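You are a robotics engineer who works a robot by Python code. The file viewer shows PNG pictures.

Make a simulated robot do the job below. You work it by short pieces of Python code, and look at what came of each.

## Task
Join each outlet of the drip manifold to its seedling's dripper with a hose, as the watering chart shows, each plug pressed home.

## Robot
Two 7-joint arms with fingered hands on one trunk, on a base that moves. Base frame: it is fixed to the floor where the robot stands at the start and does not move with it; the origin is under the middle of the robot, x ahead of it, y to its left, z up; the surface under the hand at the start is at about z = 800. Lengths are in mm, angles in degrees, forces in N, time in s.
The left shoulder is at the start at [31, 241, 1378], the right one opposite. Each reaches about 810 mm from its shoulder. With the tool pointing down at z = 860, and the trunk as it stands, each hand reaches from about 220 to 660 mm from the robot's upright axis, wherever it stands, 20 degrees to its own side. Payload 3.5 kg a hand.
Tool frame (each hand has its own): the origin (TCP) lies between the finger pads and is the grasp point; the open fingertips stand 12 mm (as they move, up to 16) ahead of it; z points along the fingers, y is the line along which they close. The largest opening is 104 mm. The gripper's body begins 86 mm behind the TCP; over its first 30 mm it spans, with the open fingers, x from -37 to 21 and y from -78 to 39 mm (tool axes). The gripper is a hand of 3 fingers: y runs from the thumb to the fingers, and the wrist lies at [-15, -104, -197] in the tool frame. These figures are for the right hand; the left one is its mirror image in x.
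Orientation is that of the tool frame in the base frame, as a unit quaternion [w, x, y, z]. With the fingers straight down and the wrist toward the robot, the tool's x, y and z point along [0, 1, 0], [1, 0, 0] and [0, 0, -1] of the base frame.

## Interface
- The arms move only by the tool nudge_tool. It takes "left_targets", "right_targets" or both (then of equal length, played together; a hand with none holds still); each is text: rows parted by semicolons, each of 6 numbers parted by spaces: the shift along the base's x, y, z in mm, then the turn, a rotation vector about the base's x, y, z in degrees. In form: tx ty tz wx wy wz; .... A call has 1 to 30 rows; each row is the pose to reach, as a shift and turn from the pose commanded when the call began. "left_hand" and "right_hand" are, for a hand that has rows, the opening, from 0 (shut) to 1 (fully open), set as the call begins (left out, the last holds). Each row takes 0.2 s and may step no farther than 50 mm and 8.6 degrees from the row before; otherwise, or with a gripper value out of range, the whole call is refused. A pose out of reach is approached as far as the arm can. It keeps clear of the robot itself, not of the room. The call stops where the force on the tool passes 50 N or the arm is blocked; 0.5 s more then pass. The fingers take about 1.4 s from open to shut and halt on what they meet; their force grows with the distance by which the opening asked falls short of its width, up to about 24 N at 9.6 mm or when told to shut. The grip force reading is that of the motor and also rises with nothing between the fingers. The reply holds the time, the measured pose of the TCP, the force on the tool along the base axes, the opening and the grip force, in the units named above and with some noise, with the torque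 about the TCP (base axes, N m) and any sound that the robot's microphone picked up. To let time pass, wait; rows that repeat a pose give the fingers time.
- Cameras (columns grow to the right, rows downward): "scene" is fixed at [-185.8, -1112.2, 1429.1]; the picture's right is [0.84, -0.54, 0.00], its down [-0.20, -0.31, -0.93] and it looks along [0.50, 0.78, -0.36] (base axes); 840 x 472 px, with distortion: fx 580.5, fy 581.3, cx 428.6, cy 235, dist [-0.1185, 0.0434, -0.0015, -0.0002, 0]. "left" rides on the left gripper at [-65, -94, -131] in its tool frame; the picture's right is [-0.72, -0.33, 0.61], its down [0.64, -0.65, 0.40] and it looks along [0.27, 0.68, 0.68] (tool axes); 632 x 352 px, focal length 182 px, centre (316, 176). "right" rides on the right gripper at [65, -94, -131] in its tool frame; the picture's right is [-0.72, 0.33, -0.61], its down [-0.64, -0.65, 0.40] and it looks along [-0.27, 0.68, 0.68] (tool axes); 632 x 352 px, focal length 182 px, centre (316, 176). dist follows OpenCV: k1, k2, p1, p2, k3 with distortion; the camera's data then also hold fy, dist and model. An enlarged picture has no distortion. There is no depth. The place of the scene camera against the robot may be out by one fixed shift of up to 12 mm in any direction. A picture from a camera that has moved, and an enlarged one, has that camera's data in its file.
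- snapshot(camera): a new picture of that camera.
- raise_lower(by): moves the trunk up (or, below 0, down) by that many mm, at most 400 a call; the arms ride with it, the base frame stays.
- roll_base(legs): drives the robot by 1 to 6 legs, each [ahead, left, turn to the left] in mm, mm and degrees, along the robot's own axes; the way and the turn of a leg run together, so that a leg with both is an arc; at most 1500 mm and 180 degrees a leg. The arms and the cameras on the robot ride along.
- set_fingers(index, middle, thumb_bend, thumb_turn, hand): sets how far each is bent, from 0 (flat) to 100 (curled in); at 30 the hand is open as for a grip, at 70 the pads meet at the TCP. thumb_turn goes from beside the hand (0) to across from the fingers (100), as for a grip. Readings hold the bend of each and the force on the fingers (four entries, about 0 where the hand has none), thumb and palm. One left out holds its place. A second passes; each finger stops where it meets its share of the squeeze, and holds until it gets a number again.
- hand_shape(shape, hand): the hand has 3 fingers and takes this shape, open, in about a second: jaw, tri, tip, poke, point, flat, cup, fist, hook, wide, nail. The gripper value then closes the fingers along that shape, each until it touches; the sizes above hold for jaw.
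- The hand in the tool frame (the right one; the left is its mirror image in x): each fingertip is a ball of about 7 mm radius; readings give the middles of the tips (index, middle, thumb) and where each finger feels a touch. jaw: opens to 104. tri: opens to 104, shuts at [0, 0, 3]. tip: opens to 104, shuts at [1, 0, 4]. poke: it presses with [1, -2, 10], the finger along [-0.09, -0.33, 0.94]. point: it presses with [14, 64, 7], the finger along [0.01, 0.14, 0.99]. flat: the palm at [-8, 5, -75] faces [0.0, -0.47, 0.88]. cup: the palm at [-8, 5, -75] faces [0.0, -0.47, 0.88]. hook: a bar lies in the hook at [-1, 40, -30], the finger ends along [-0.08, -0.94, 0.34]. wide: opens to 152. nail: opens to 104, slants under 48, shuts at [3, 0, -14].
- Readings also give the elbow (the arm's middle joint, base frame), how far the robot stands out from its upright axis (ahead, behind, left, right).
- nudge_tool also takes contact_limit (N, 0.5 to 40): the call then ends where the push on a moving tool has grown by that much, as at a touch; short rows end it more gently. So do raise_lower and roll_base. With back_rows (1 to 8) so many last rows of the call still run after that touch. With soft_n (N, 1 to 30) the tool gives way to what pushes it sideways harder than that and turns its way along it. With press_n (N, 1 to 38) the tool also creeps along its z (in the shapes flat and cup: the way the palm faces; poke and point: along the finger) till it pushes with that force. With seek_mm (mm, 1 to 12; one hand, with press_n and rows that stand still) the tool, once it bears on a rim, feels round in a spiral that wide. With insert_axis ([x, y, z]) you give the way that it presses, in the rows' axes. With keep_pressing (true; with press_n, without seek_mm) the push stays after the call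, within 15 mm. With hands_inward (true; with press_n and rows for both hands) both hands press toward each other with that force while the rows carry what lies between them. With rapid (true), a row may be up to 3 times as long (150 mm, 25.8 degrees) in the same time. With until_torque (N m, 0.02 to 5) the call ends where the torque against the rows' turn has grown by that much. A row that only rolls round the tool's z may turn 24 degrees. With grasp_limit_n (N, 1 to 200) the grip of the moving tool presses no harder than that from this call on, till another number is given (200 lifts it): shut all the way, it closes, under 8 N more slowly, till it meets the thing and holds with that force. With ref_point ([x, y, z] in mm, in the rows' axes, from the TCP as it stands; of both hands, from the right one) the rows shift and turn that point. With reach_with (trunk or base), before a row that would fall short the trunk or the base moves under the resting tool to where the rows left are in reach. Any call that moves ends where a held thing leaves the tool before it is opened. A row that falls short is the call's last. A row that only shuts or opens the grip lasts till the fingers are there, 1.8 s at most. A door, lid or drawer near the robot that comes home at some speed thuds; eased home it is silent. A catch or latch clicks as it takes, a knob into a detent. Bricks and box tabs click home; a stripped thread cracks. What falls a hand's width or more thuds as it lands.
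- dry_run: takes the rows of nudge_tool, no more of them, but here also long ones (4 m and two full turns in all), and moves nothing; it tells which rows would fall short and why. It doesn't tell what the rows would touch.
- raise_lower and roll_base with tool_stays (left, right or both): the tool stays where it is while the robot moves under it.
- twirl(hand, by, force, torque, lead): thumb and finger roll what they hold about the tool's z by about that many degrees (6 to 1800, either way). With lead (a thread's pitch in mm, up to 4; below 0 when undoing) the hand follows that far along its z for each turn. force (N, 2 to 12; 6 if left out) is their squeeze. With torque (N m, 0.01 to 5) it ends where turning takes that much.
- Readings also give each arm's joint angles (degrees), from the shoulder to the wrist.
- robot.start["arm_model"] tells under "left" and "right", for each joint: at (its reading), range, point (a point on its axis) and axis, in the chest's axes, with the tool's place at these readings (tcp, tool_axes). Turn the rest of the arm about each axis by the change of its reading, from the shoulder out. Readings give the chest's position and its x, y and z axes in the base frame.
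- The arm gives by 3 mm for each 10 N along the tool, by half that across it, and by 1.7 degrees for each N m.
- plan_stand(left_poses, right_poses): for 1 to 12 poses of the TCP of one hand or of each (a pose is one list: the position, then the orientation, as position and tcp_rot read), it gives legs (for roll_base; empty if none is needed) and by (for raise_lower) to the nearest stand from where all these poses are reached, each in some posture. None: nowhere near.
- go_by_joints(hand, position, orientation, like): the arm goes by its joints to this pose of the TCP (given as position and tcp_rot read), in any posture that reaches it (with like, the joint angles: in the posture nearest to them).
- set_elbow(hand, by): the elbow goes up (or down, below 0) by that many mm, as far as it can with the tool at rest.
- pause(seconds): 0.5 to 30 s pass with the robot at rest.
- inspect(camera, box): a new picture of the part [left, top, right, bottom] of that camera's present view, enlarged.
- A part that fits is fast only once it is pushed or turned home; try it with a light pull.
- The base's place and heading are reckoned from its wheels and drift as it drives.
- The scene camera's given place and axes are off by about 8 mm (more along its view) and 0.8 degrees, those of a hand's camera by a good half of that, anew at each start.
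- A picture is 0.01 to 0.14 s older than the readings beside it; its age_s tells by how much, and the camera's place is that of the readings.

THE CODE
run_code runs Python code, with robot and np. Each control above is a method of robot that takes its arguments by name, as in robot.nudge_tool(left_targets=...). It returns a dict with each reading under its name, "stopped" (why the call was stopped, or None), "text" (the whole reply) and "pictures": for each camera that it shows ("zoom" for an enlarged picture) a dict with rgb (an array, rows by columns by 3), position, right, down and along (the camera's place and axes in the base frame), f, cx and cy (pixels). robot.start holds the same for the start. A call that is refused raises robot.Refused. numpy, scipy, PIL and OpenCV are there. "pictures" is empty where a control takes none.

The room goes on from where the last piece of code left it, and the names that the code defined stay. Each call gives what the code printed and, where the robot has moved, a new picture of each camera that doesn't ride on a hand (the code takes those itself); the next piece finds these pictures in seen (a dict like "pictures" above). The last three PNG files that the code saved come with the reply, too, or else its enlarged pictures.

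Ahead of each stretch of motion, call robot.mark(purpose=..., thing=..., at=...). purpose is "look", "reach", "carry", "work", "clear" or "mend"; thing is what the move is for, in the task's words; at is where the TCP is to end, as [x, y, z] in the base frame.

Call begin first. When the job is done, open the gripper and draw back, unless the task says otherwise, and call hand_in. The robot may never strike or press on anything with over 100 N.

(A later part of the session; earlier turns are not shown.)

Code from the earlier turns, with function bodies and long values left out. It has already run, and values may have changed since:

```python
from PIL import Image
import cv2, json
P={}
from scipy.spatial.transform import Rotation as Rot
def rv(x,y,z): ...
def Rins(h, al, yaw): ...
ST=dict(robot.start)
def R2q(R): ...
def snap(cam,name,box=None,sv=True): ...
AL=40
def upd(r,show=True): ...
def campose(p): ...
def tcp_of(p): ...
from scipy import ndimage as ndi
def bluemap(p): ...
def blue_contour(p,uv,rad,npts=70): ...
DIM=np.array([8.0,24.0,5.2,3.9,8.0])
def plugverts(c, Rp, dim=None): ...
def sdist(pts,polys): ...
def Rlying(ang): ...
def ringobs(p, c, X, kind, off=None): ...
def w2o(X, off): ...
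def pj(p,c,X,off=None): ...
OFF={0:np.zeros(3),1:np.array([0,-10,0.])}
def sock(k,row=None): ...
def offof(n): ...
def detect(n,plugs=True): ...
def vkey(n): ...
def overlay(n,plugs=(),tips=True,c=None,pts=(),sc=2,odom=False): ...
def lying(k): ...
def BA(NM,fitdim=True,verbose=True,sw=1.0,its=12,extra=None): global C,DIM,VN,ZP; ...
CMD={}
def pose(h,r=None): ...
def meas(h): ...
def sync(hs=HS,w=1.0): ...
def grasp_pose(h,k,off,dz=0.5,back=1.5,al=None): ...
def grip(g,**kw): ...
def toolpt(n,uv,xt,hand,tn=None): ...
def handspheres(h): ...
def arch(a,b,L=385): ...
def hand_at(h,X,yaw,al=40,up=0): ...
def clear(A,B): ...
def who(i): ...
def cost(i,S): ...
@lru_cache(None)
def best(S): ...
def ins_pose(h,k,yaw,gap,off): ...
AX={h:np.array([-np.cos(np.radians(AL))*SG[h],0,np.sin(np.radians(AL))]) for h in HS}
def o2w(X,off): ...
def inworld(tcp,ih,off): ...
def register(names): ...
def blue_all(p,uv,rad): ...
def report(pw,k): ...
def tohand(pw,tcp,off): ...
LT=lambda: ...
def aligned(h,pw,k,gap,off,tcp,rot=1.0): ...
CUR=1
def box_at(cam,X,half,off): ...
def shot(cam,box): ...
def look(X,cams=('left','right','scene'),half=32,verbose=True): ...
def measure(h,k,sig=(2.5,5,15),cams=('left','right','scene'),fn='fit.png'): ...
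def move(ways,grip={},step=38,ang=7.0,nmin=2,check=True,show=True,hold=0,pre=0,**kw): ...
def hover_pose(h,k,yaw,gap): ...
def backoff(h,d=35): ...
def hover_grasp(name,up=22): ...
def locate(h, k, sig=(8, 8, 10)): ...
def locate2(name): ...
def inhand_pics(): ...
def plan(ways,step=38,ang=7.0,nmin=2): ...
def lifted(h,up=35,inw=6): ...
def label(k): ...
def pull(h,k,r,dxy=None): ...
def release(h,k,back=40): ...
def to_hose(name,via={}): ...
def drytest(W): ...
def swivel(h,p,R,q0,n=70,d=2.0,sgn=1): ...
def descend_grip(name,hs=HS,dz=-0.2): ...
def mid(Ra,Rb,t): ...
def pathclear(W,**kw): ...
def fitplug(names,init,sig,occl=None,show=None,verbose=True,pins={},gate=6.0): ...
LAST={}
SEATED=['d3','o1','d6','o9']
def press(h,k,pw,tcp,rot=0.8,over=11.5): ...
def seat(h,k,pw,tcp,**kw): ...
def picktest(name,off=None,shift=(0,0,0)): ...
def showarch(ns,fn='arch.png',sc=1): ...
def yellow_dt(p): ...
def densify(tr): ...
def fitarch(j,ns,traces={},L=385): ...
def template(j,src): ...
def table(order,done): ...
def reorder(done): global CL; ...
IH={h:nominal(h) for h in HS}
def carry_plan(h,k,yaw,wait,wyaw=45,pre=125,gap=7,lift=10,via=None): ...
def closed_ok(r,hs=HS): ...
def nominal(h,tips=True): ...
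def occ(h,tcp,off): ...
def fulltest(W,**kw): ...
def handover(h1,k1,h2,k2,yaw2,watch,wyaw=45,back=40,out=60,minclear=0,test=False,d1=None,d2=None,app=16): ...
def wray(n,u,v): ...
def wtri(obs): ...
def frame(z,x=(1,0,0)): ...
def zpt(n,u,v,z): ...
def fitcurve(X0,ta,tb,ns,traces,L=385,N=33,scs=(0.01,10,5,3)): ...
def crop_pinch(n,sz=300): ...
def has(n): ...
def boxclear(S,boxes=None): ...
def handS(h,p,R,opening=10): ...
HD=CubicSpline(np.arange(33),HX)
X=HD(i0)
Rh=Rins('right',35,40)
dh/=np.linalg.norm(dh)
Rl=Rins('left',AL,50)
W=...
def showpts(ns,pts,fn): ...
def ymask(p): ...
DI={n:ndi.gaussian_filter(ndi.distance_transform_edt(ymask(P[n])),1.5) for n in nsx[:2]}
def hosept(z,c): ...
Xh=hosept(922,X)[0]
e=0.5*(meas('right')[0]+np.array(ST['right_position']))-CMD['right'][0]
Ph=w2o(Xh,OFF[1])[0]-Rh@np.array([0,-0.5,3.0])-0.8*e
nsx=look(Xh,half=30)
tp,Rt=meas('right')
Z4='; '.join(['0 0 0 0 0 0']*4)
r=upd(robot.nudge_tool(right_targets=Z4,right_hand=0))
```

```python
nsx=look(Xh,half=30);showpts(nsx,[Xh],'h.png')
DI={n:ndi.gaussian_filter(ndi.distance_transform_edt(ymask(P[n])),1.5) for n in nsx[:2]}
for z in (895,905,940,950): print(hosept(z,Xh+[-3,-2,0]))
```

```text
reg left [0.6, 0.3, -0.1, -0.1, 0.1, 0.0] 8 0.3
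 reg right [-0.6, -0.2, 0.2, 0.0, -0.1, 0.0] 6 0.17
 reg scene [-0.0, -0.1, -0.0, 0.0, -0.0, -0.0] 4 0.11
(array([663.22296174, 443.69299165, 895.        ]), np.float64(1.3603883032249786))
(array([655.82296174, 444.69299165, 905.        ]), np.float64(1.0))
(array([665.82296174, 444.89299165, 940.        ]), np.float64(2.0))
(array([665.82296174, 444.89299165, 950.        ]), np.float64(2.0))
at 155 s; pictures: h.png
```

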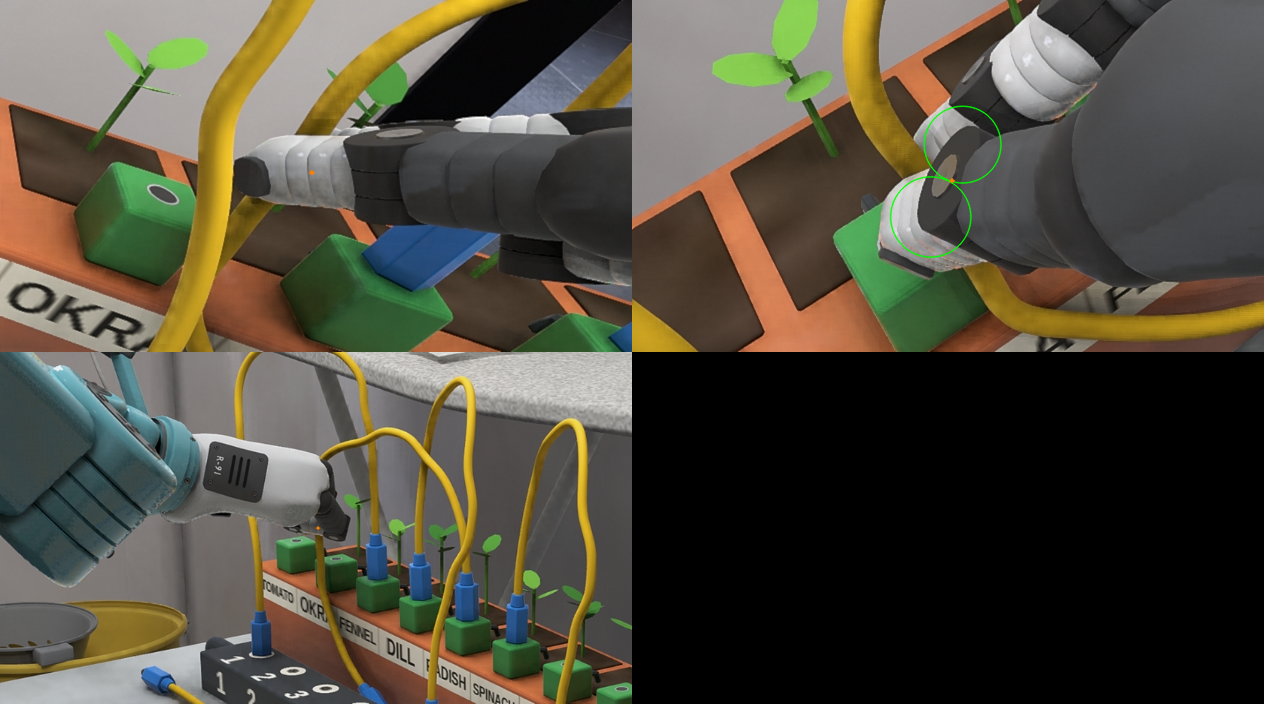

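```python
p0,R0_=CMD['right']
r=move({'right':[(p0+[-5,-5,11],R0_)]},step=6);print(r['right_fingertips'],r['right_finger forces'])
nsx=look(Xh,half=30);showpts(nsx,[Xh],'h.png')
```

```text
t 156.4 stop: None base [96.0, 327.7, 0.2]
  left [555.3, 591.4, 883.4] F [-0.2, -0.4, 0.2] w 23.8 g 0.0 q [-1, 50, -30, 113, -12, -36, 126]
  right [653.8, 428.5, 935.5] F [0.0, 0.3, -0.6] w 0.2 g 24.2 q [52, -3, -84, 73, -16, -77, 156]
[[0.0, 8.5, 4.8], [-9.0, -3.0, -57.3], [-0.1, -7.1, 4.9]] [0.1, 0.0, 0.0, 0.1, 0.1, 0.0]
 reg left [0.6, 0.3, -0.1, -0.1, 0.1, 0.0] 8 0.31
 reg right [-0.4, -0.2, 0.0, 0.1, -0.1, 0.0] 4 0.09
 reg scene [-0.0, -0.1, 0.1, -0.0, -0.0, -0.0] 3 0.04
at 157 s; pictures: scene, h.png
```

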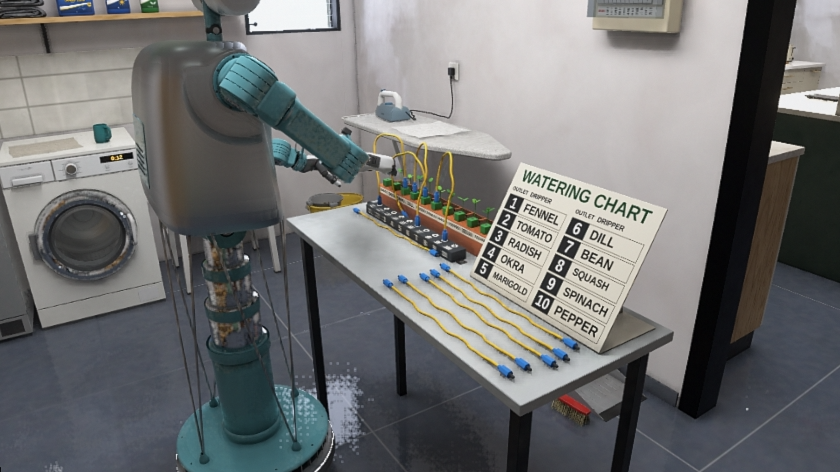

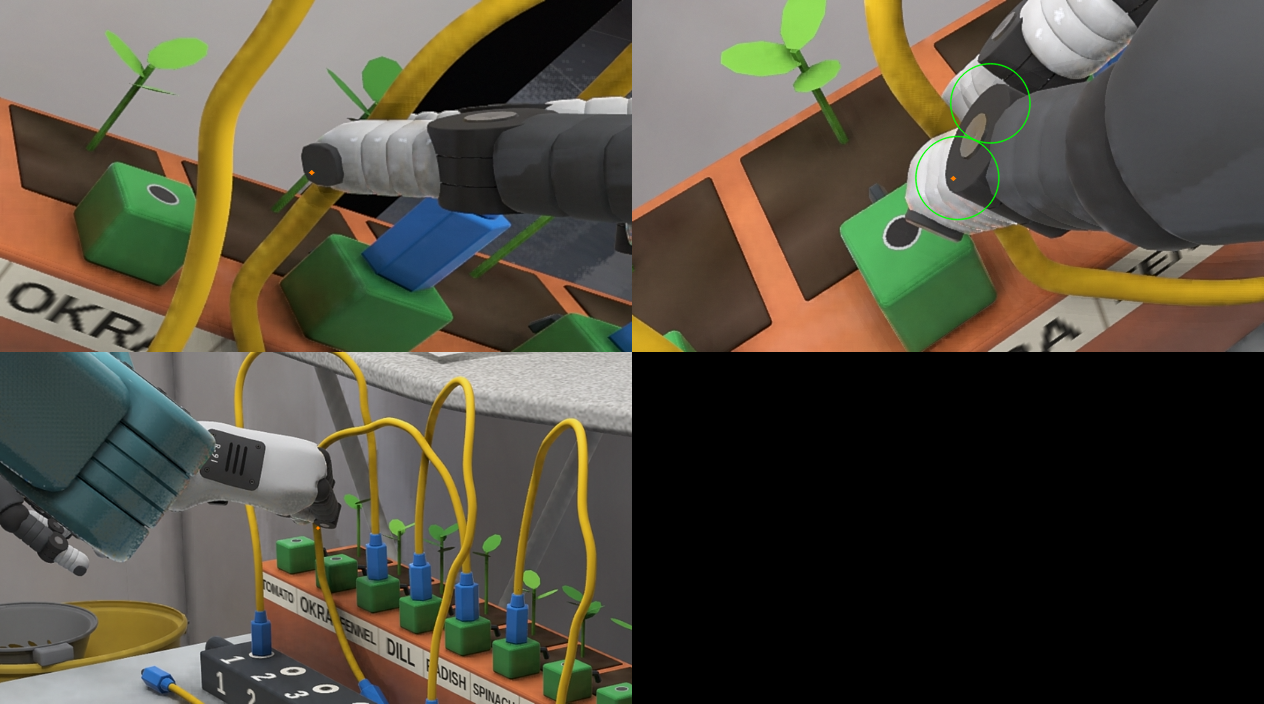

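```python
W={'right':[([646,412,975],Rh),([638,398,1016],Rh)]};DONE=[1,9,6];pathclear(W)
r=move(W,step=14)
snap('scene','sv',[340,115,480,230]);snap('left','lv');snap('right','rv')
```

```text
clearance {'right': (np.float64(19.1), 1, [653.0, 429.0, 939.0])}
t 158.6 stop: None base [96.0, 327.7, 0.2]
  left [555.3, 591.4, 883.4] F [0.1, 0.0, 0.3] w 23.8 g 0.1 q [-1, 50, -30, 113, -12, -36, 126]
  right [637.9, 395.8, 1014.0] F [-0.2, 0.7, -0.3] w 0.2 g 23.9 q [56, 5, -79, 94, -11, -90, 148]
at 159 s; pictures: scene, sv.png, lv.png, rv.png
```

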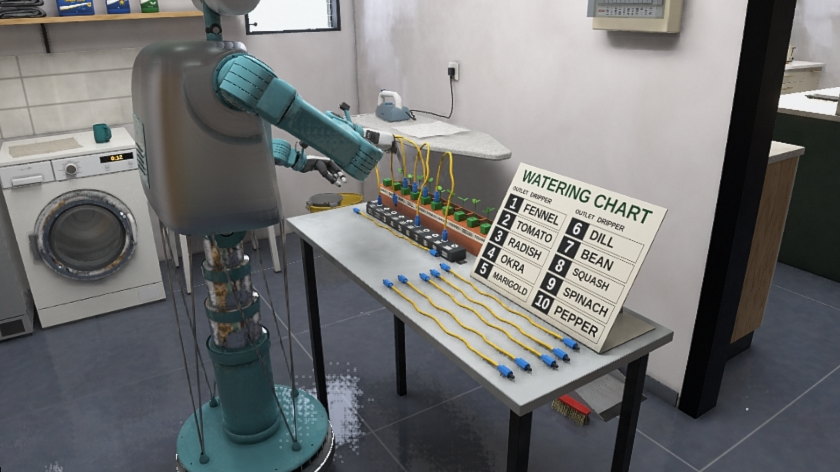

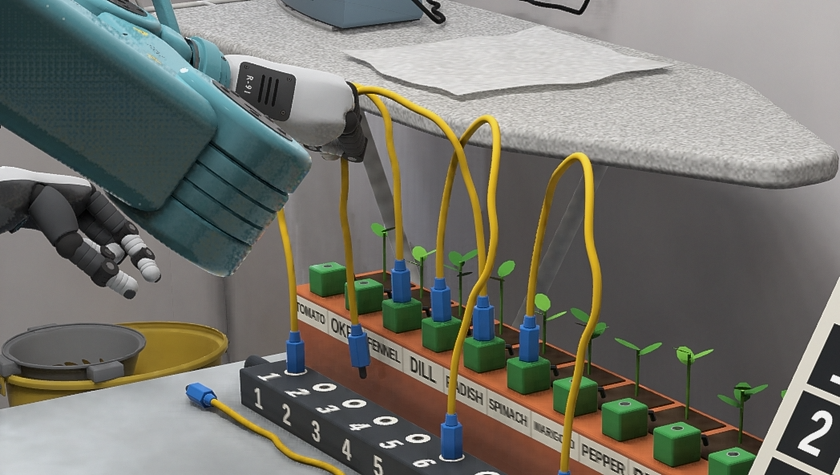

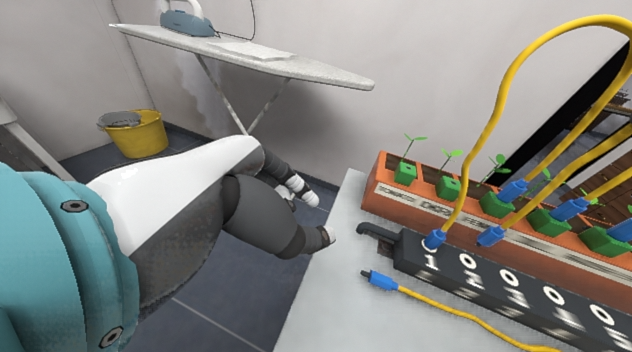

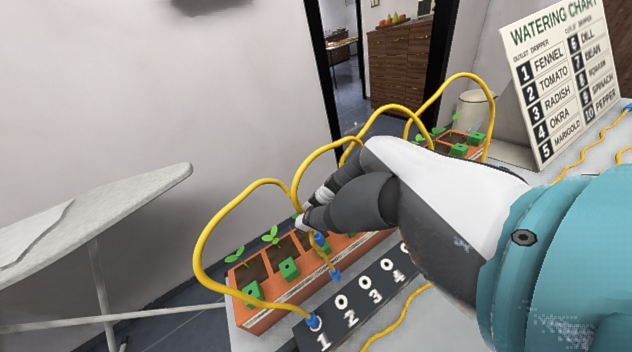

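```python
ns_=look(np.array([648,400,862.]),half=45)
pfree=fitplug(ns_,(wtri([(ns_[0],)+tuple(np.array(np.nonzero(bluemap(P[ns_[0]])[100:250,230:400]>0.25)).mean(1)[::-1]+[230,100]),(ns_[2],)+tuple(np.array(np.nonzero(bluemap(P[ns_[2]])[180:300,385:455]>0.25)).mean(1)[::-1]+[385,180])])[0]-[0,0,2],frame([0,0,-1])),(8,12,30),None,show=['fit.png'],gate=10)
print(pfree[0].round(1),pfree[1][:,2].round(2),(w2o(pfree[0],OFF[1])[0]-meas('right')[0]).round(1))
Rh2=Rins('right',35,60);Rl2=Rins('left',AL,48)
W={'right':[([615,378,1020],mid(Rh,Rh2,0.5)),([595,360,1022],Rh2),([595,360,1022],Rh2)],'left':[([545,500,880],Rl2),([575,398,872],Rl2),([602,366,872],Rl2)]}
pathclear(W);print(fulltest(W,step=25))
```

```text
reg left [0.6, 0.4, 0.1, -0.1, 0.1, 0.0] 8 0.15
 reg right [-0.5, -0.8, -0.9, 0.1, -0.0, 0.0] 6 0.49
 reg scene [0.1, 0.2, 0.7, 0.0, -0.0, 0.0] 8 0.2
 fit d [ 0.4 -0.2  0.1 -2.9  4.7 11.3] sd [0.1 0.1 0.1 0.3 0.4 1.3] cost 10.0 [('l449', 90), ('r455', 90), ('s461', 90)]
[646.7 398.7 860. ] [ 0.08 -0.06 -1.  ] [   7.2   -3.6 -153.6]
 clearance {'right': (np.float64(28.8), 1, [637.0, 397.0, 1016.0]), 'left': (np.float64(31.9), 1, [594.0, 374.0, 872.0]), 'hands': 34}
every row is in reach
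at 159 s; pictures: scene, fit.png
```

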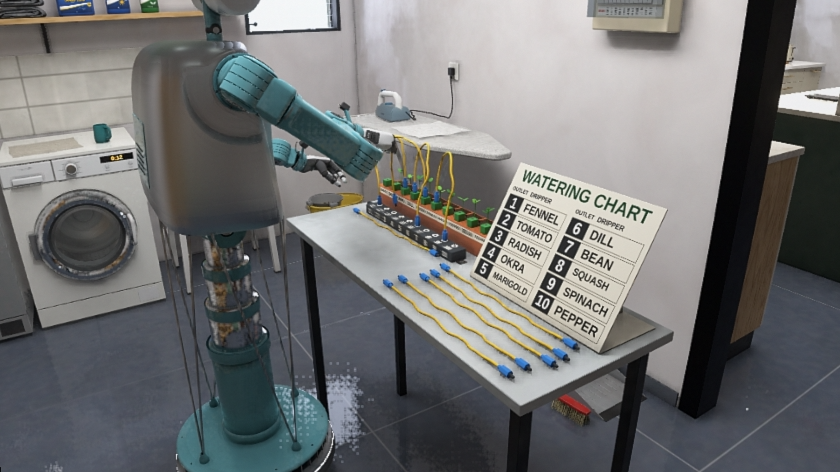

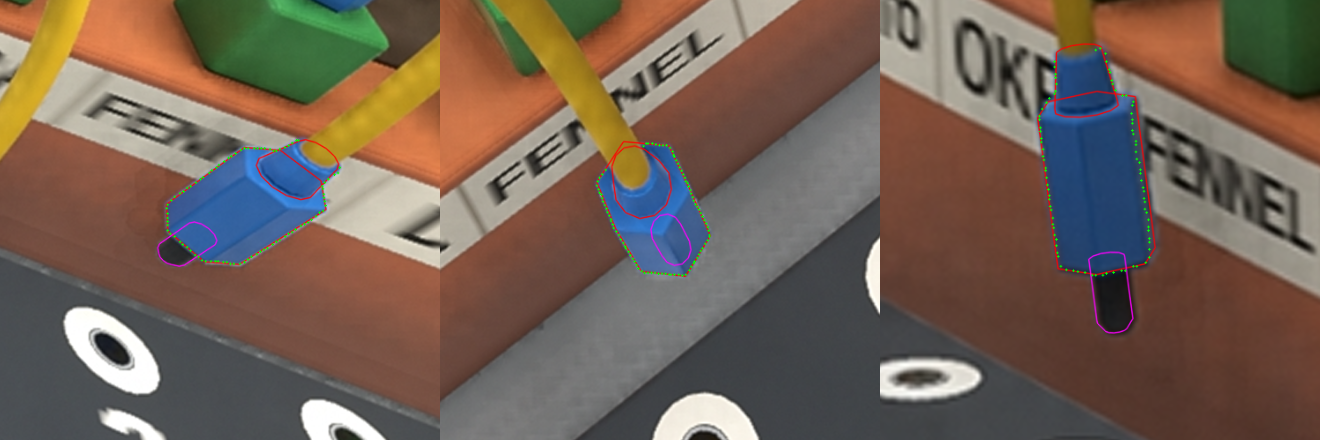

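```python
o3o=w2o(sock('o3'),OFF[1])[0]
e=0.5*(meas('right')[0]+np.array(ST['right_position']))-CMD['right'][0]
PR=np.array([o3o[0]-8.5,o3o[1]+1.5,1019.5])-e
print('corner heading',np.degrees(np.arctan2(pfree[1][1,0],pfree[1][0,0])))
Rl2=Rins('left',AL,45);dl=Rl2[:,2]*[1,1,0];dl/=np.linalg.norm(dl)
PLf=o3o+[0,0,37]-dl*32
W={'right':[((CMD['right'][0]+PR)/2+[0,0,2],mid(Rh,Rh2,0.5)),(PR,Rh2),(PR,Rh2)],'left':[([548,500,880],Rl2),(PLf-dl*30,Rl2),(PLf,Rl2)]}
pathclear(W)
r=move(W,step=25)
def freeplug(guess,Rg,sig=(8,8,30),gate=12):
    ns_=look(guess+[0,0,-5],half=40)
    pf=fitplug(ns_,(guess,Rg),sig,occ('left',meas('left'),OFF[CUR]),show=['fit.png',sock('o3')],gate=gate)
    print(pf[0].round(1),pf[1][:,2].round(2),'corner heading %.0f'%np.degrees(np.arctan2(pf[1][1,0],pf[1][0,0])));return pf
pfree=freeplug(sock('o3')+[0,0,35],rv(0,0,20)@pfree[1])
```

```text
corner heading -11.161163956742044
 clearance {'right': (np.float64(28.5), 1, [638.0, 397.0, 1016.0]), 'left': (np.float64(24.4), 1, [598.0, 382.0, 868.0]), 'hands': 52}
t 161.5 stop: None base [96.0, 327.7, 0.2]
  left [599.0, 381.7, 869.4] F [-0.3, 0.1, -0.5] w 23.8 g 0.0 q [13, 12, -45, 98, -32, -56, 121]
  right [612.5, 361.9, 1021.9] F [-0.1, 0.1, -0.4] w 0.2 g 24.0 q [57, 24, -80, 111, -2, -71, 140]
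 reg left [0.2, 0.3, -0.8, -0.1, 0.1, -0.0] 6 0.3
 reg right [-0.0, 0.0, 0.8, 0.1, -0.0, -0.0] 7 0.35
 reg scene [0.2, 0.3, 0.4, 0.0, -0.0, 0.0] 8 0.24
 fit d [-1.8  4.   0.6  1.8 -0.3 -8.5] sd [0.1 0.1 0.1 0.3 0.5 1.1] cost 7.3 [('l462', 90), ('r468', 90), ('s474', 90)]
[621.2 369.2 866.4] [ 0.08  0.   -1.  ] corner heading 17
at 161 s; pictures: scene, fit.png
```

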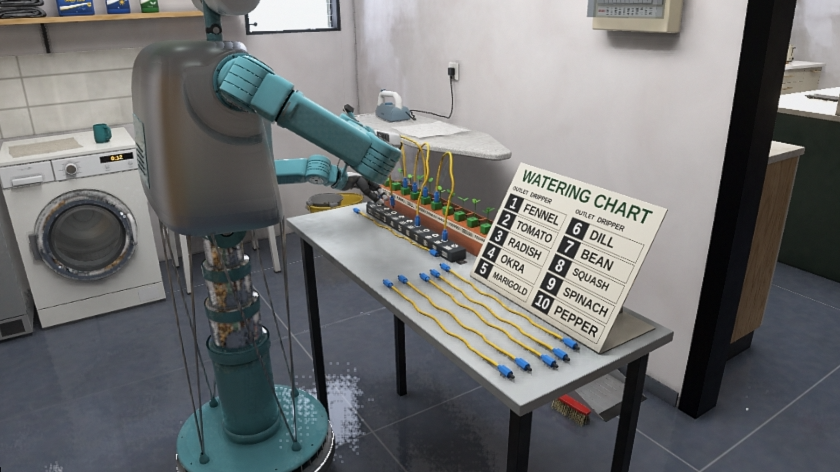

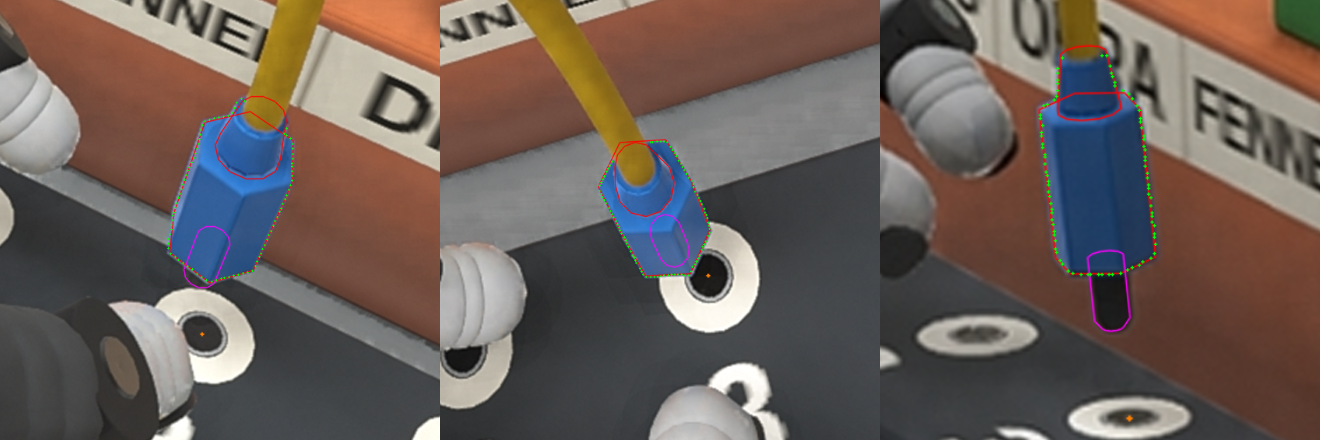

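```python
def air_grasp(h,pf,Rn,back=1.5,deep=0.4):
    off=OFF[CUR];a=rv(0,0,off[2])@pf[1][:,2];R=Rot.from_rotvec(np.cross(Rn@AX[h],a)).as_matrix()@Rn
    lat=R[:,2]-a*(R[:,2]@a);lat/=np.linalg.norm(lat)
    e=0.5*(meas(h)[0]+np.array(ST[h+'_position']))-CMD[h][0]
    return w2o(pf[0],off)[0]-a*back+lat*deep-R@np.array([0,-0.5,3.6])-0.8*e,R
g=air_grasp('left',pfree,Rins('left',AL,44))
r=move({'left':[g]},step=9,ang=2)
pfree=freeplug(pfree[0],pfree[1],sig=(3,4,15),gate=6)
tm=meas('left');tm=(0.5*(tm[0]+np.array(ST['left_position'])),tm[1]);ih=tohand(pfree,tm,OFF[1]);T=np.array(ST['left_fingertips']);m=(T[0]+T[2])/2
d=ih[0]-m;print('plug-tipmid: along',d@AX['left'],'lateral',d@[-0.643,0,0.766],'y',d[1],T)
```

```text
t 162.8 stop: None base [96.0, 327.7, 0.2]
  left [618.2, 364.3, 869.5] F [0.2, 0.1, 0.6] w 23.8 g 0.0 q [14, 8, -45, 91, -41, -52, 127]
  right [612.4, 362.1, 1021.8] F [0.3, -0.5, 1.2] w 0.2 g 23.6 q [57, 24, -80, 111, -2, -71, 140]
 reg left [0.1, 0.3, -0.4, -0.1, 0.0, 0.1] 6 0.07
 reg right [-0.0, 0.1, 0.8, 0.1, -0.0, -0.0] 7 0.35
 reg scene [-0.2, -0.2, 0.6, -0.0, 0.0, -0.0] 7 0.14
 fit d [-0.9 -1.1 -0.2 -0.2 -0.3 -1.8] sd [0.1 0.1 0.2 0.3 0.5 1. ] cost 9.0 [('l475', 90), ('r481', 90), ('s487', 90)]
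[620.3 368.2 866.3] [ 0.08 -0.   -1.  ] corner heading 19
plug-tipmid: along 1.1822893435951187 lateral -1.1950587678877045 y -1.6180320454519572 [[  0.2  19.7   3.8]
 [  8.3  -4.5 -47.1]
 [ -0.1 -20.7   3.3]]
at 163 s; pictures: scene, fit.png
```

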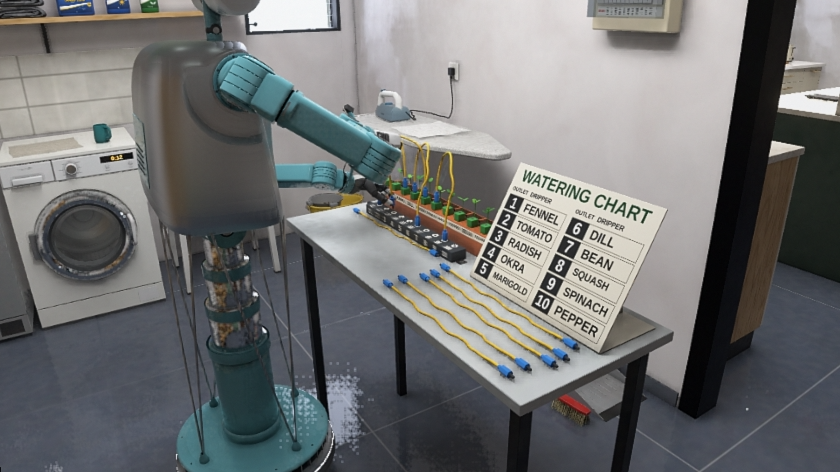

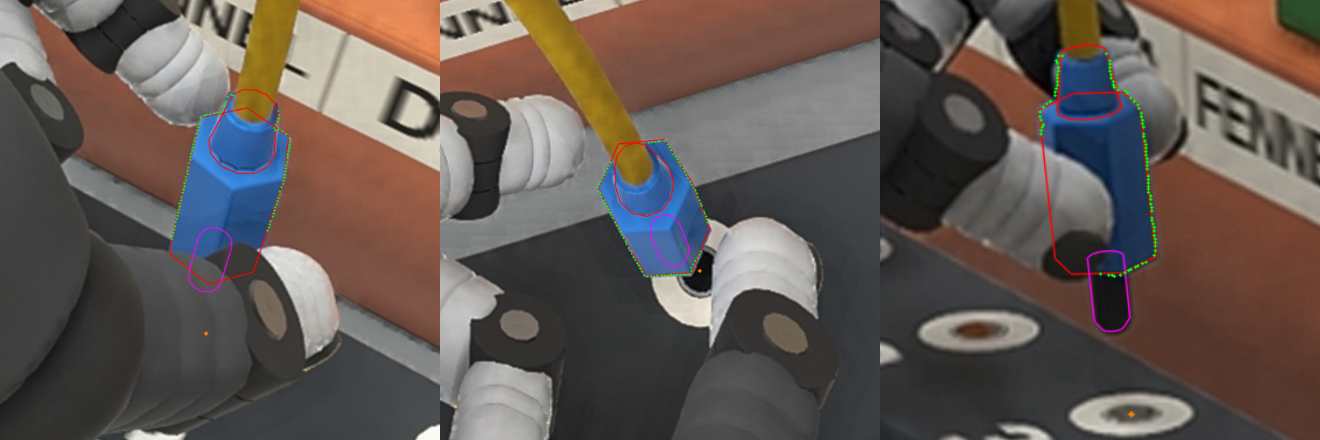

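```python
r=upd(robot.nudge_tool(left_targets=Z4+'; 0 0 0 0 0 0',left_hand=0));print(closed_ok(r,['left']))
IH['left']=(ih[0]+[0,1.0,0],ih[1])
pw,tcp,ns=measure('left','o3')
```

```text
t 164.8 stop: None base [96.0, 327.7, 0.2]
  left [618.0, 364.5, 869.5] F [-0.4, 0.9, 0.5] w 8.1 g 23.8 q [14, 8, -45, 91, -41, -52, 127]
  right [612.4, 362.0, 1021.8] F [0.9, 0.5, -0.2] w 0.2 g 23.1 q [57, 24, -80, 111, -2, -71, 140]
 grip [('left', 8.1, 23.1, 23.1, [-1.9, 11.3, 3.9], [0.7, -12.9, 3.2])]
True
 reg left [0.1, 0.3, -0.5, -0.1, 0.0, 0.0] 6 0.08
 reg right [-0.0, 0.0, 0.8, 0.1, -0.0, -0.0] 7 0.34
 reg scene [-0.3, -0.2, 0.6, -0.0, 0.0, -0.0] 7 0.18
 fit d [-0.7 -0.8 -0.   1.7  3.7  2.9] sd [0.1 0.1 0.1 0.3 0.6 1.2] cost 15.8 [('l488', 90), ('r494', 90), ('s500', 90)]
 tip-socket [ 0.18  4.31 13.28] axis tilt [7.3 2.5]
 in hand [ 1.7 -2.1  3.4] [0.764 0.067 0.642] tcp [618.3 365.1 870. ] cmd [616.5 365.  869.1]
at 165 s; pictures: scene, fit.png
```

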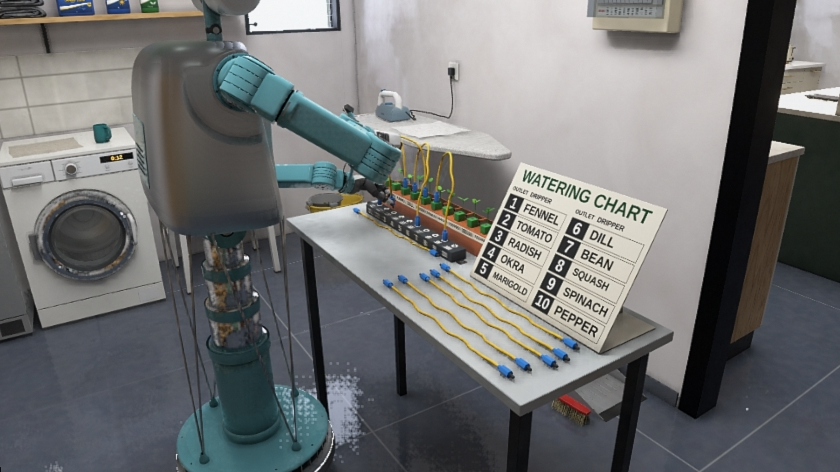

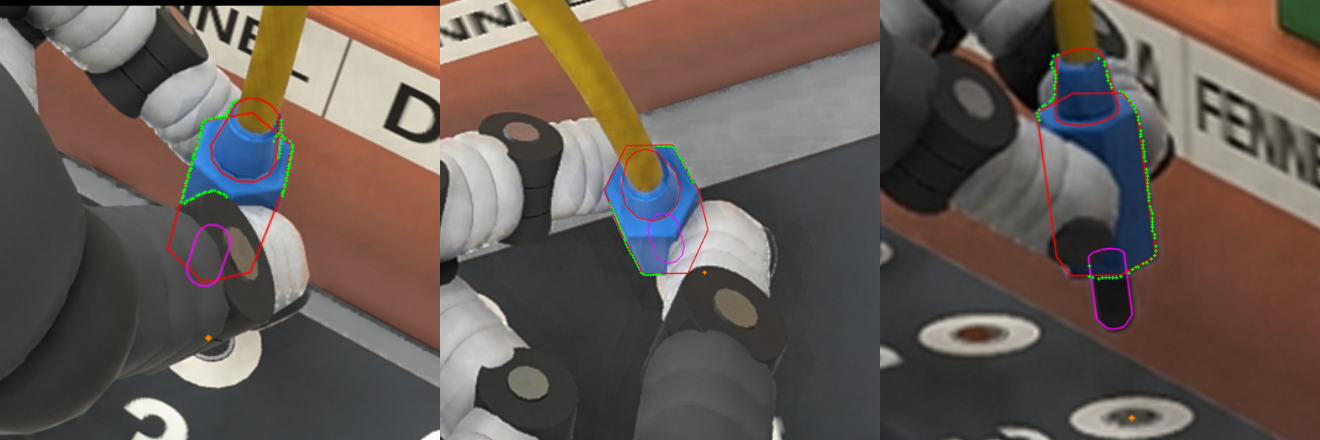

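```python
robot.mark(purpose='work',thing='press plug into outlet 3',at=[619,360,846])
pa=aligned('left',pw,'o3',4.0,OFF[1],tcp)
r=move({'left':[pa],'right':[(CMD['right'][0]+[2,-2,-13],CMD['right'][1])]},step=5,ang=3)
pw,tcp,ns=measure('left','o3')
```

```text
t 166.0 stop: None base [96.0, 327.7, 0.2]
  left [620.5, 360.5, 859.9] F [0.1, 0.1, 0.6] w 7.8 g 23.8 q [17, 6, -43, 90, -29, -55, 120]
  right [614.4, 360.0, 1007.9] F [0.2, -0.5, 1.5] w 0.2 g 23.8 q [56, 24, -80, 110, -4, -69, 140]
 reg left [0.4, 0.6, 0.2, -0.1, 0.1, 0.1] 6 0.16
 reg right [-0.5, -0.0, 0.5, 0.1, -0.2, -0.0] 7 0.31
 reg scene [0.3, 0.0, 0.1, 0.0, -0.0, 0.0] 7 0.2
 fit d [ 1.  -1.2 -0.4 -3.4 -1.9 -5.1] sd [0.1 0.1 0.1 0.4 0.8 1.3] cost 14.9 [('l501', 90), ('r507', 90), ('s513', 90)]
 tip-socket [-0.21 -3.8   3.92] axis tilt [-1.  -3.9]
 in hand [ 0.9 -2.3  4.9] [0.741 0.01  0.671] tcp [620.6 360.9 861. ] cmd [619.6 361.8 859.9]
at 166 s; pictures: scene, fit.png
```

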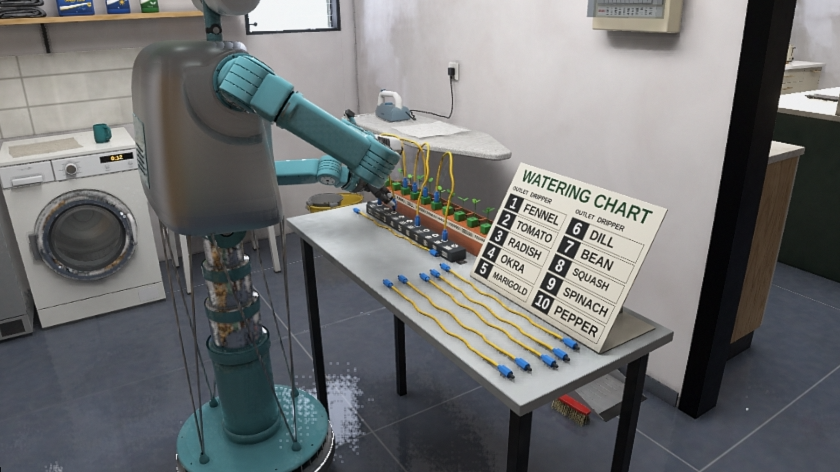

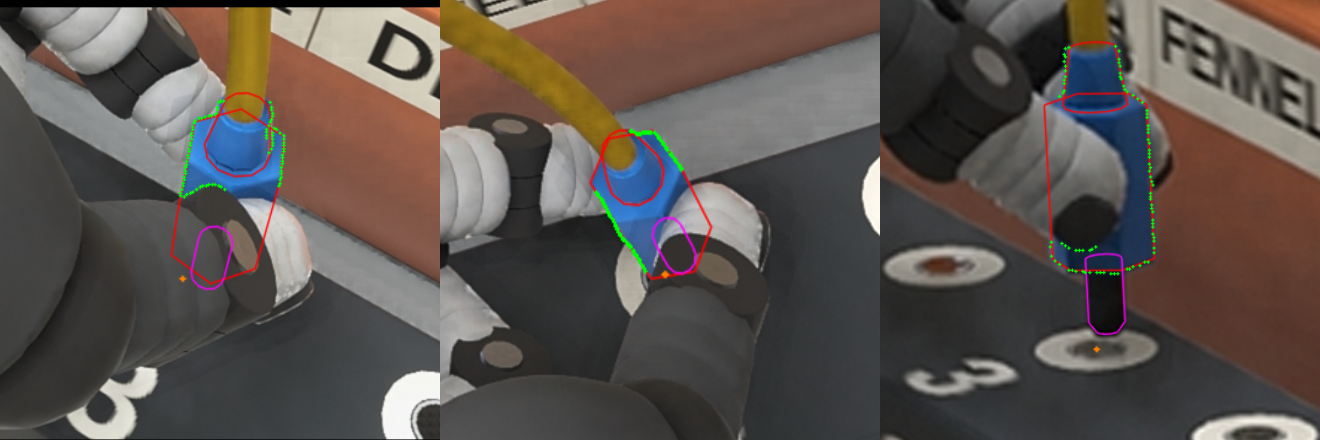

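```python
pa=aligned('left',pw,'o3',2.0,OFF[1],tcp,rot=0.6)
r=move({'left':[pa],'right':[(CMD['right'][0]+[0,1.5,-1],CMD['right'][1])]},step=3,ang=2)
pw,tcp,ns=measure('left','o3')
```

```text
t 166.9 stop: None base [96.0, 327.7, 0.2]
  left [620.7, 363.9, 858.2] F [0.2, 0.1, 0.3] w 7.8 g 23.4 q [18, 7, -44, 90, -31, -56, 121]
  right [615.0, 360.8, 1007.0] F [-0.5, 0.6, 1.1] w 0.2 g 24.1 q [56, 24, -80, 109, -4, -69, 140]
 reg left [0.5, 0.5, 0.8, -0.1, 0.1, -0.0] 6 0.17
 reg right [-0.3, -0.2, -0.1, 0.1, -0.1, -0.1] 7 0.32
 reg scene [0.1, -0.0, -0.1, 0.0, -0.0, -0.0] 6 0.15
 fit d [ 0.8  0.  -0.1 -0.2 -0.6 -1.4] sd [0.1 0.1 0.1 0.3 0.8 1.3] cost 14.7 [('l514', 90), ('r520', 90), ('s526', 90)]
 tip-socket [0.3  0.44 1.09] axis tilt [-1.1 -1.7]
 in hand [ 0.6 -1.8  5.3] [ 0.742 -0.001  0.67 ] tcp [620.4 364.1 858.5] cmd [619.6 364.5 858.2]
at 167 s; pictures: scene, fit.png
```

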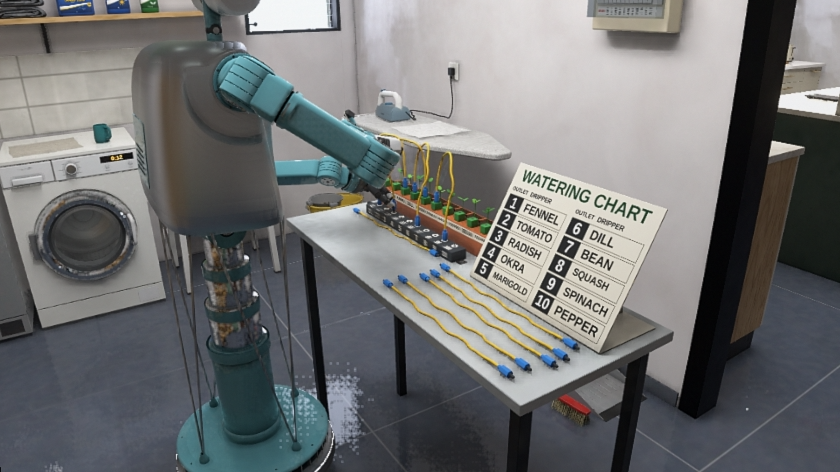

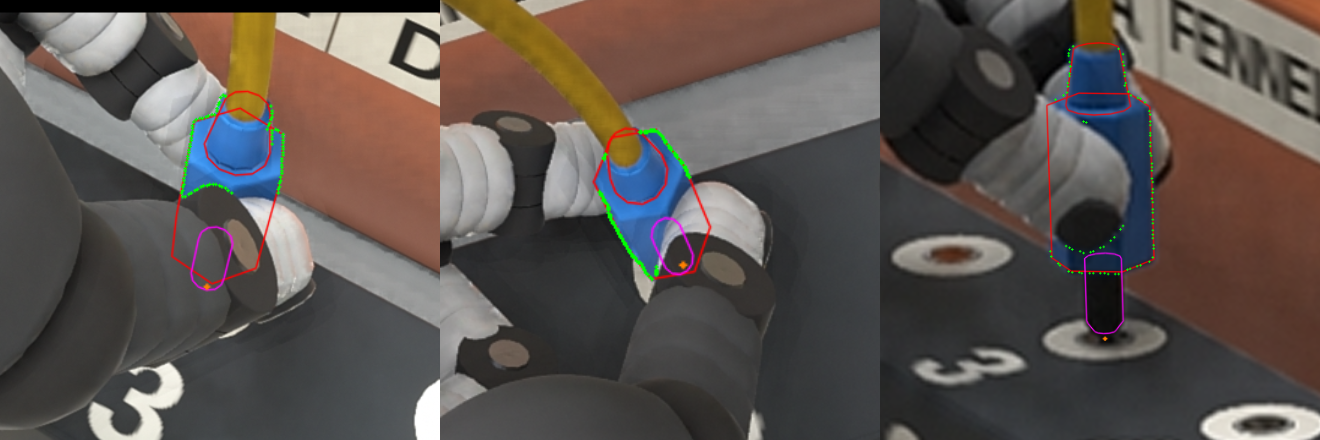

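```python
pl_,Rl_=CMD['left'];pr_,Rr_=CMD['right']
r=move({'left':[(pl_+[-0.3,-0.4,-6.5],Rl_)],'right':[(pr_+[0,0,-6.0],Rr_)]},step=3,contact_limit=8)
pl_,Rl_=CMD['left'];pr_,Rr_=CMD['right']
r=move({'right':[(pr_-Rr_[:,2]*30+[-5,-5,-8],Rr_)]},grip={'right':0.26},pre=2,step=20,show=False)
r=move({'left':[(pl_+[-1.4,-0.5,-17],Rl_)]},step=3,contact_limit=25)
ok='snap' in r['text']
if ok: r=pull('left','o3',r,dxy=[0.9,0.3])
pw,tcp,ns=measure('left','o3')
```

```text
t 168.2 stop: None base [96.0, 327.7, 0.2]
  left [621.0, 364.3, 852.6] F [1.0, -0.1, 1.2] w 7.9 g 23.5 q [17, 7, -44, 89, -31, -56, 121]
  right [614.2, 361.5, 1000.3] F [-0.3, 0.0, 1.9] w 0.2 g 24.3 q [55, 24, -80, 108, -5, -68, 141]
t 172.1 stop: None base [96.0, 327.7, 0.2]
  left [620.3, 363.9, 844.2] F [0.0, 2.3, 15.9] w 8.2 g 24.0 q [17, 6, -44, 86, -33, -53, 123]
  right [596.6, 333.8, 1010.2] F [0.9, 0.3, 0.0] w 26.8 g 0.1 q [55, 30, -80, 116, -4, -70, 141]
  ! heard: snap
 pull F [2.4, -1.2, 0.5] z 845.4 []
 pull2 F [2.0, -2.6, -0.4] z 846.5 []
 reg left [0.1, 0.6, 0.9, -0.1, -0.0, 0.0] 6 0.17
 reg right [-0.9, -0.0, -0.2, 0.1, -0.0, 0.1] 10 1.38
 reg scene [0.1, 0.1, 0.1, 0.0, -0.0, 0.0] 7 0.12
 fit d [-0.4  1.  -0.7 -1.2  5.3  6.2] sd [0.2 0.1 0.1 0.6 1.  1.2] cost 12.8 [('l527', 90), ('r533', 80), ('s539', 90)]
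 tip-socket [  0.88   0.   -10.  ] axis tilt [ 4.4 -1.2]
 in hand [ 1.8 -1.3  5.1] [0.699 0.071 0.712] tcp [619.2 362.5 848. ] cmd [618.8 363.9 848.6]
at 174 s; pictures: scene, fit.png
```

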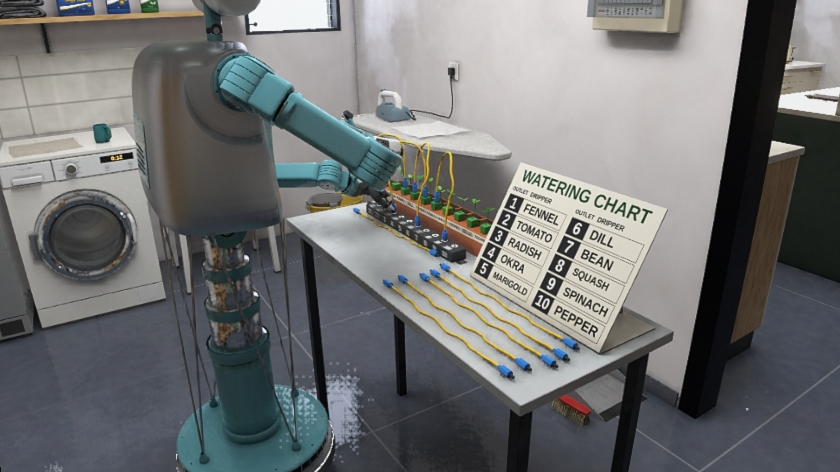

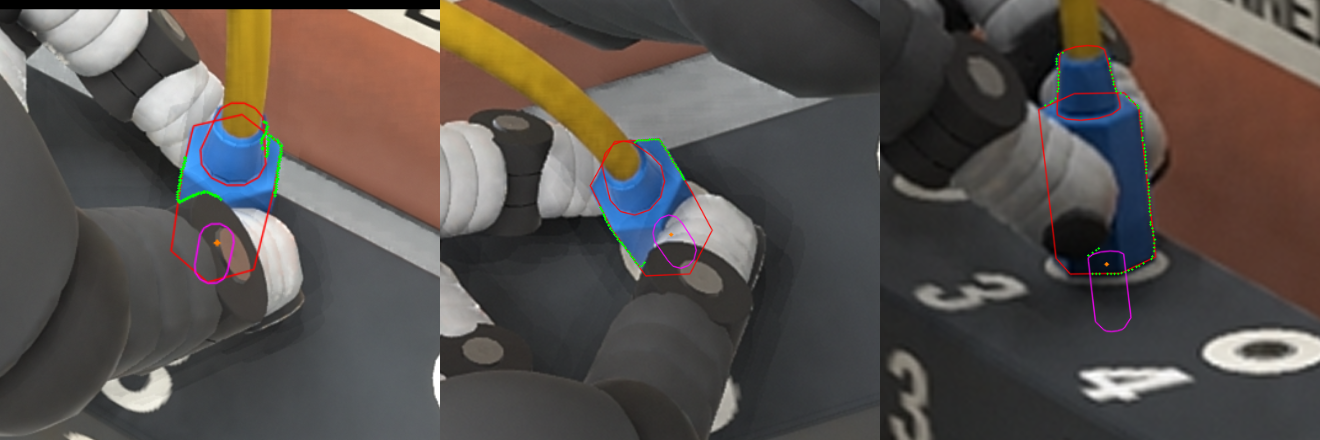

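```python
pl_,Rl_=CMD['left']
r=move({'left':[(pl_+[1.5,-1.0,1.6],Rl_)]},step=6,hold=2)
pw,tcp,ns=measure('left','o3')
```

```text
t 175.5 stop: None base [96.0, 327.7, 0.2]
  left [620.7, 361.4, 847.8] F [-0.7, -0.1, -1.6] w 6.8 g 24.3 q [17, 6, -44, 88, -32, -55, 121]
  right [596.5, 334.3, 1009.6] F [0.4, 0.2, 1.2] w 26.8 g 0.0 q [55, 30, -80, 116, -4, -70, 141]
 reg left [0.2, 0.4, 0.5, -0.1, 0.0, 0.0] 6 0.12
 reg right [-0.8, -0.2, -0.3, 0.1, -0.0, 0.0] 10 1.09
 reg scene [0.1, 0.1, 0.1, 0.0, -0.0, 0.0] 7 0.12
 fit d [-0.4  0.6 -0.6  3.5 -0.6 -4. ] sd [0.2 0.1 0.1 0.4 0.9 1.7] cost 14.3 [('l540', 90), ('r546', 88), ('s552', 90)]
 tip-socket [ 0.85  1.09 -9.9 ] axis tilt [2.6 2. ]
 in hand [ 2.7 -1.1  4.9] [0.739 0.091 0.668] tcp [620.2 361.7 848.8] cmd [620.3 362.9 850.2]
at 175 s; pictures: scene, fit.png
```

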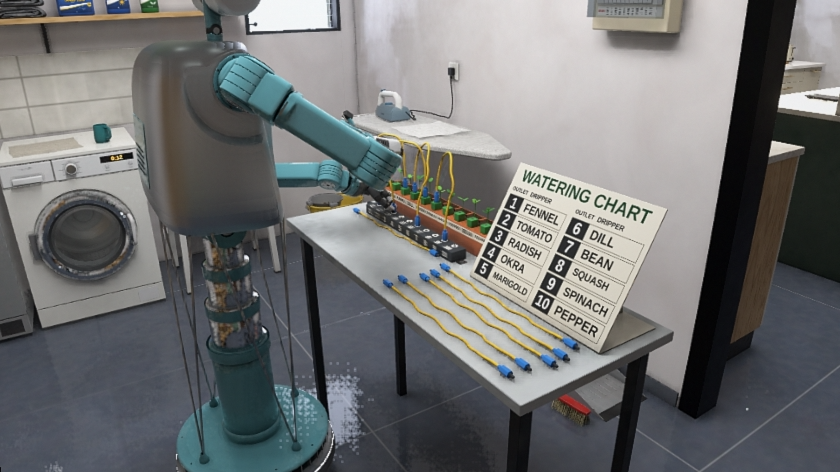

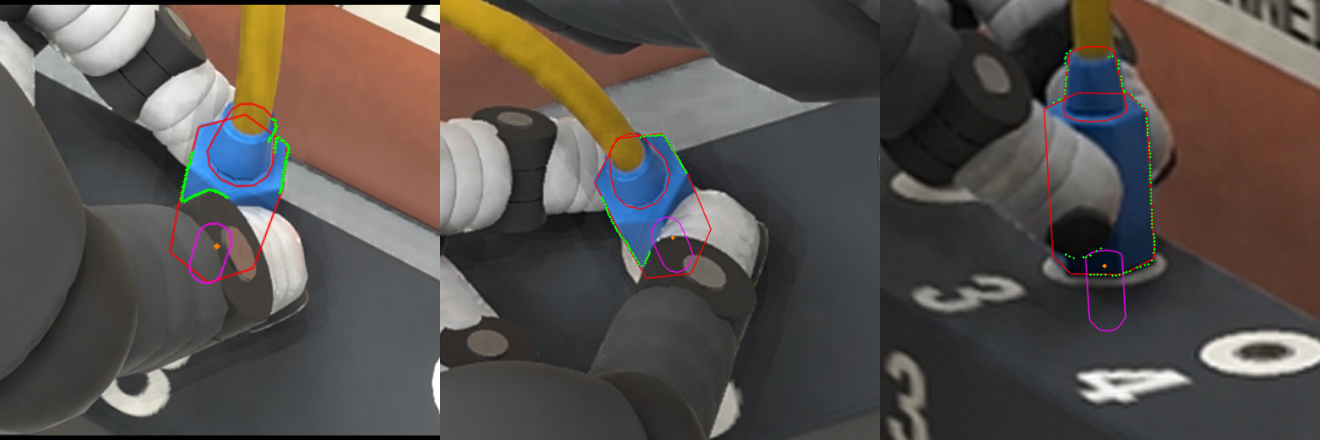

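```python
SEATED.append('o3')
robot.mark(purpose='clear',thing='plug in outlet 3',at=[545,430,885])
b=backoff('left',40);pr_,Rr_=CMD['right']
W={'left':[b,([550,425,885],b[1])],'right':[(pr_+[-20,-25,-3],Rr_),([545,225,930],Rins('right',AL,50))]}
DONE=[1,9,6];pathclear(W)
r=move(W,grip={'left':0.22},pre=1,step=26)
def check_seated(keys,fn='chk.png',cams=('left','right','scene')):
    out={}
    for k in keys:
        c0=sock(k)+[0,0,DIM[1]/2+0.5];ns=look(c0,cams,verbose=False)
        pf=fitplug(ns,(c0,np.diag([1.,-1,-1])),(2,3,30),None,show=[fn,sock(k)],verbose=False,gate=4)
        tip=pf[0]+pf[1][:,2]*LT()-sock(k);out[k]=tip[2];print(k,'tip',tip.round(1),'tilt',np.degrees(pf[1][:2,2]).round(1),'views',LAST['n'],'cost %.0f'%LAST['cost'])
    return out
check_seated(['o1','o6','o9','d3','d4','d5','d6','o3'])
ns3=[shot('left',None),shot('right',None),shot('scene',[340,115,520,250])]
template(3,6);DONE=[1,9,6,3];showarch(ns3[:2],'a1.png');showarch(ns3[2:],'a2.png')
```

```text
clearance {'left': (np.float64(22.5), 1, [619.0, 365.0, 853.0]), 'right': (np.float64(59.5), 6, [596.0, 334.0, 1011.0]), 'hands': 26}
t 178.6 stop: None base [96.0, 327.7, 0.2]
  left [549.9, 424.5, 883.7] F [0.0, 0.4, 0.2] w 24.8 g 0.0 q [5, 20, -42, 113, -28, -62, 118]
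  right [544.2, 224.8, 928.3] F [0.0, 0.7, 0.9] w 26.8 g 0.0 q [43, 44, -85, 123, -18, -74, 150]
o1 tip [ -0.4  -0.5 -10.2] tilt [-2.  -2.1] views 3 cost 15
o6 tip [ -0.3  -0.  -10.4] tilt [-1.1 -0.2] views 3 cost 11
o9 tip [-0.   0.  -9.9] tilt [-1.2  0.7] views 1 cost 2
d3 tip [ -0.1  -0.4 -10.4] tilt [ 1.  -0.7] views 3 cost 12
d4 tip [ -0.   -0.2 -10.8] tilt [ 1.5 -0.2] views 3 cost 10
d5 tip [ -0.3  -0.1 -10.7] tilt [-0.6 -0.7] views 3 cost 17
d6 tip [ -0.2   0.1 -10.6] tilt [-1.1  1.7] views 3 cost 9
o3 tip [-0.3 -0.1 -9.8] tilt [-0.3 -0.1] views 3 cost 11
at 179 s; pictures: scene, chk.png, a1.png, a2.png
```

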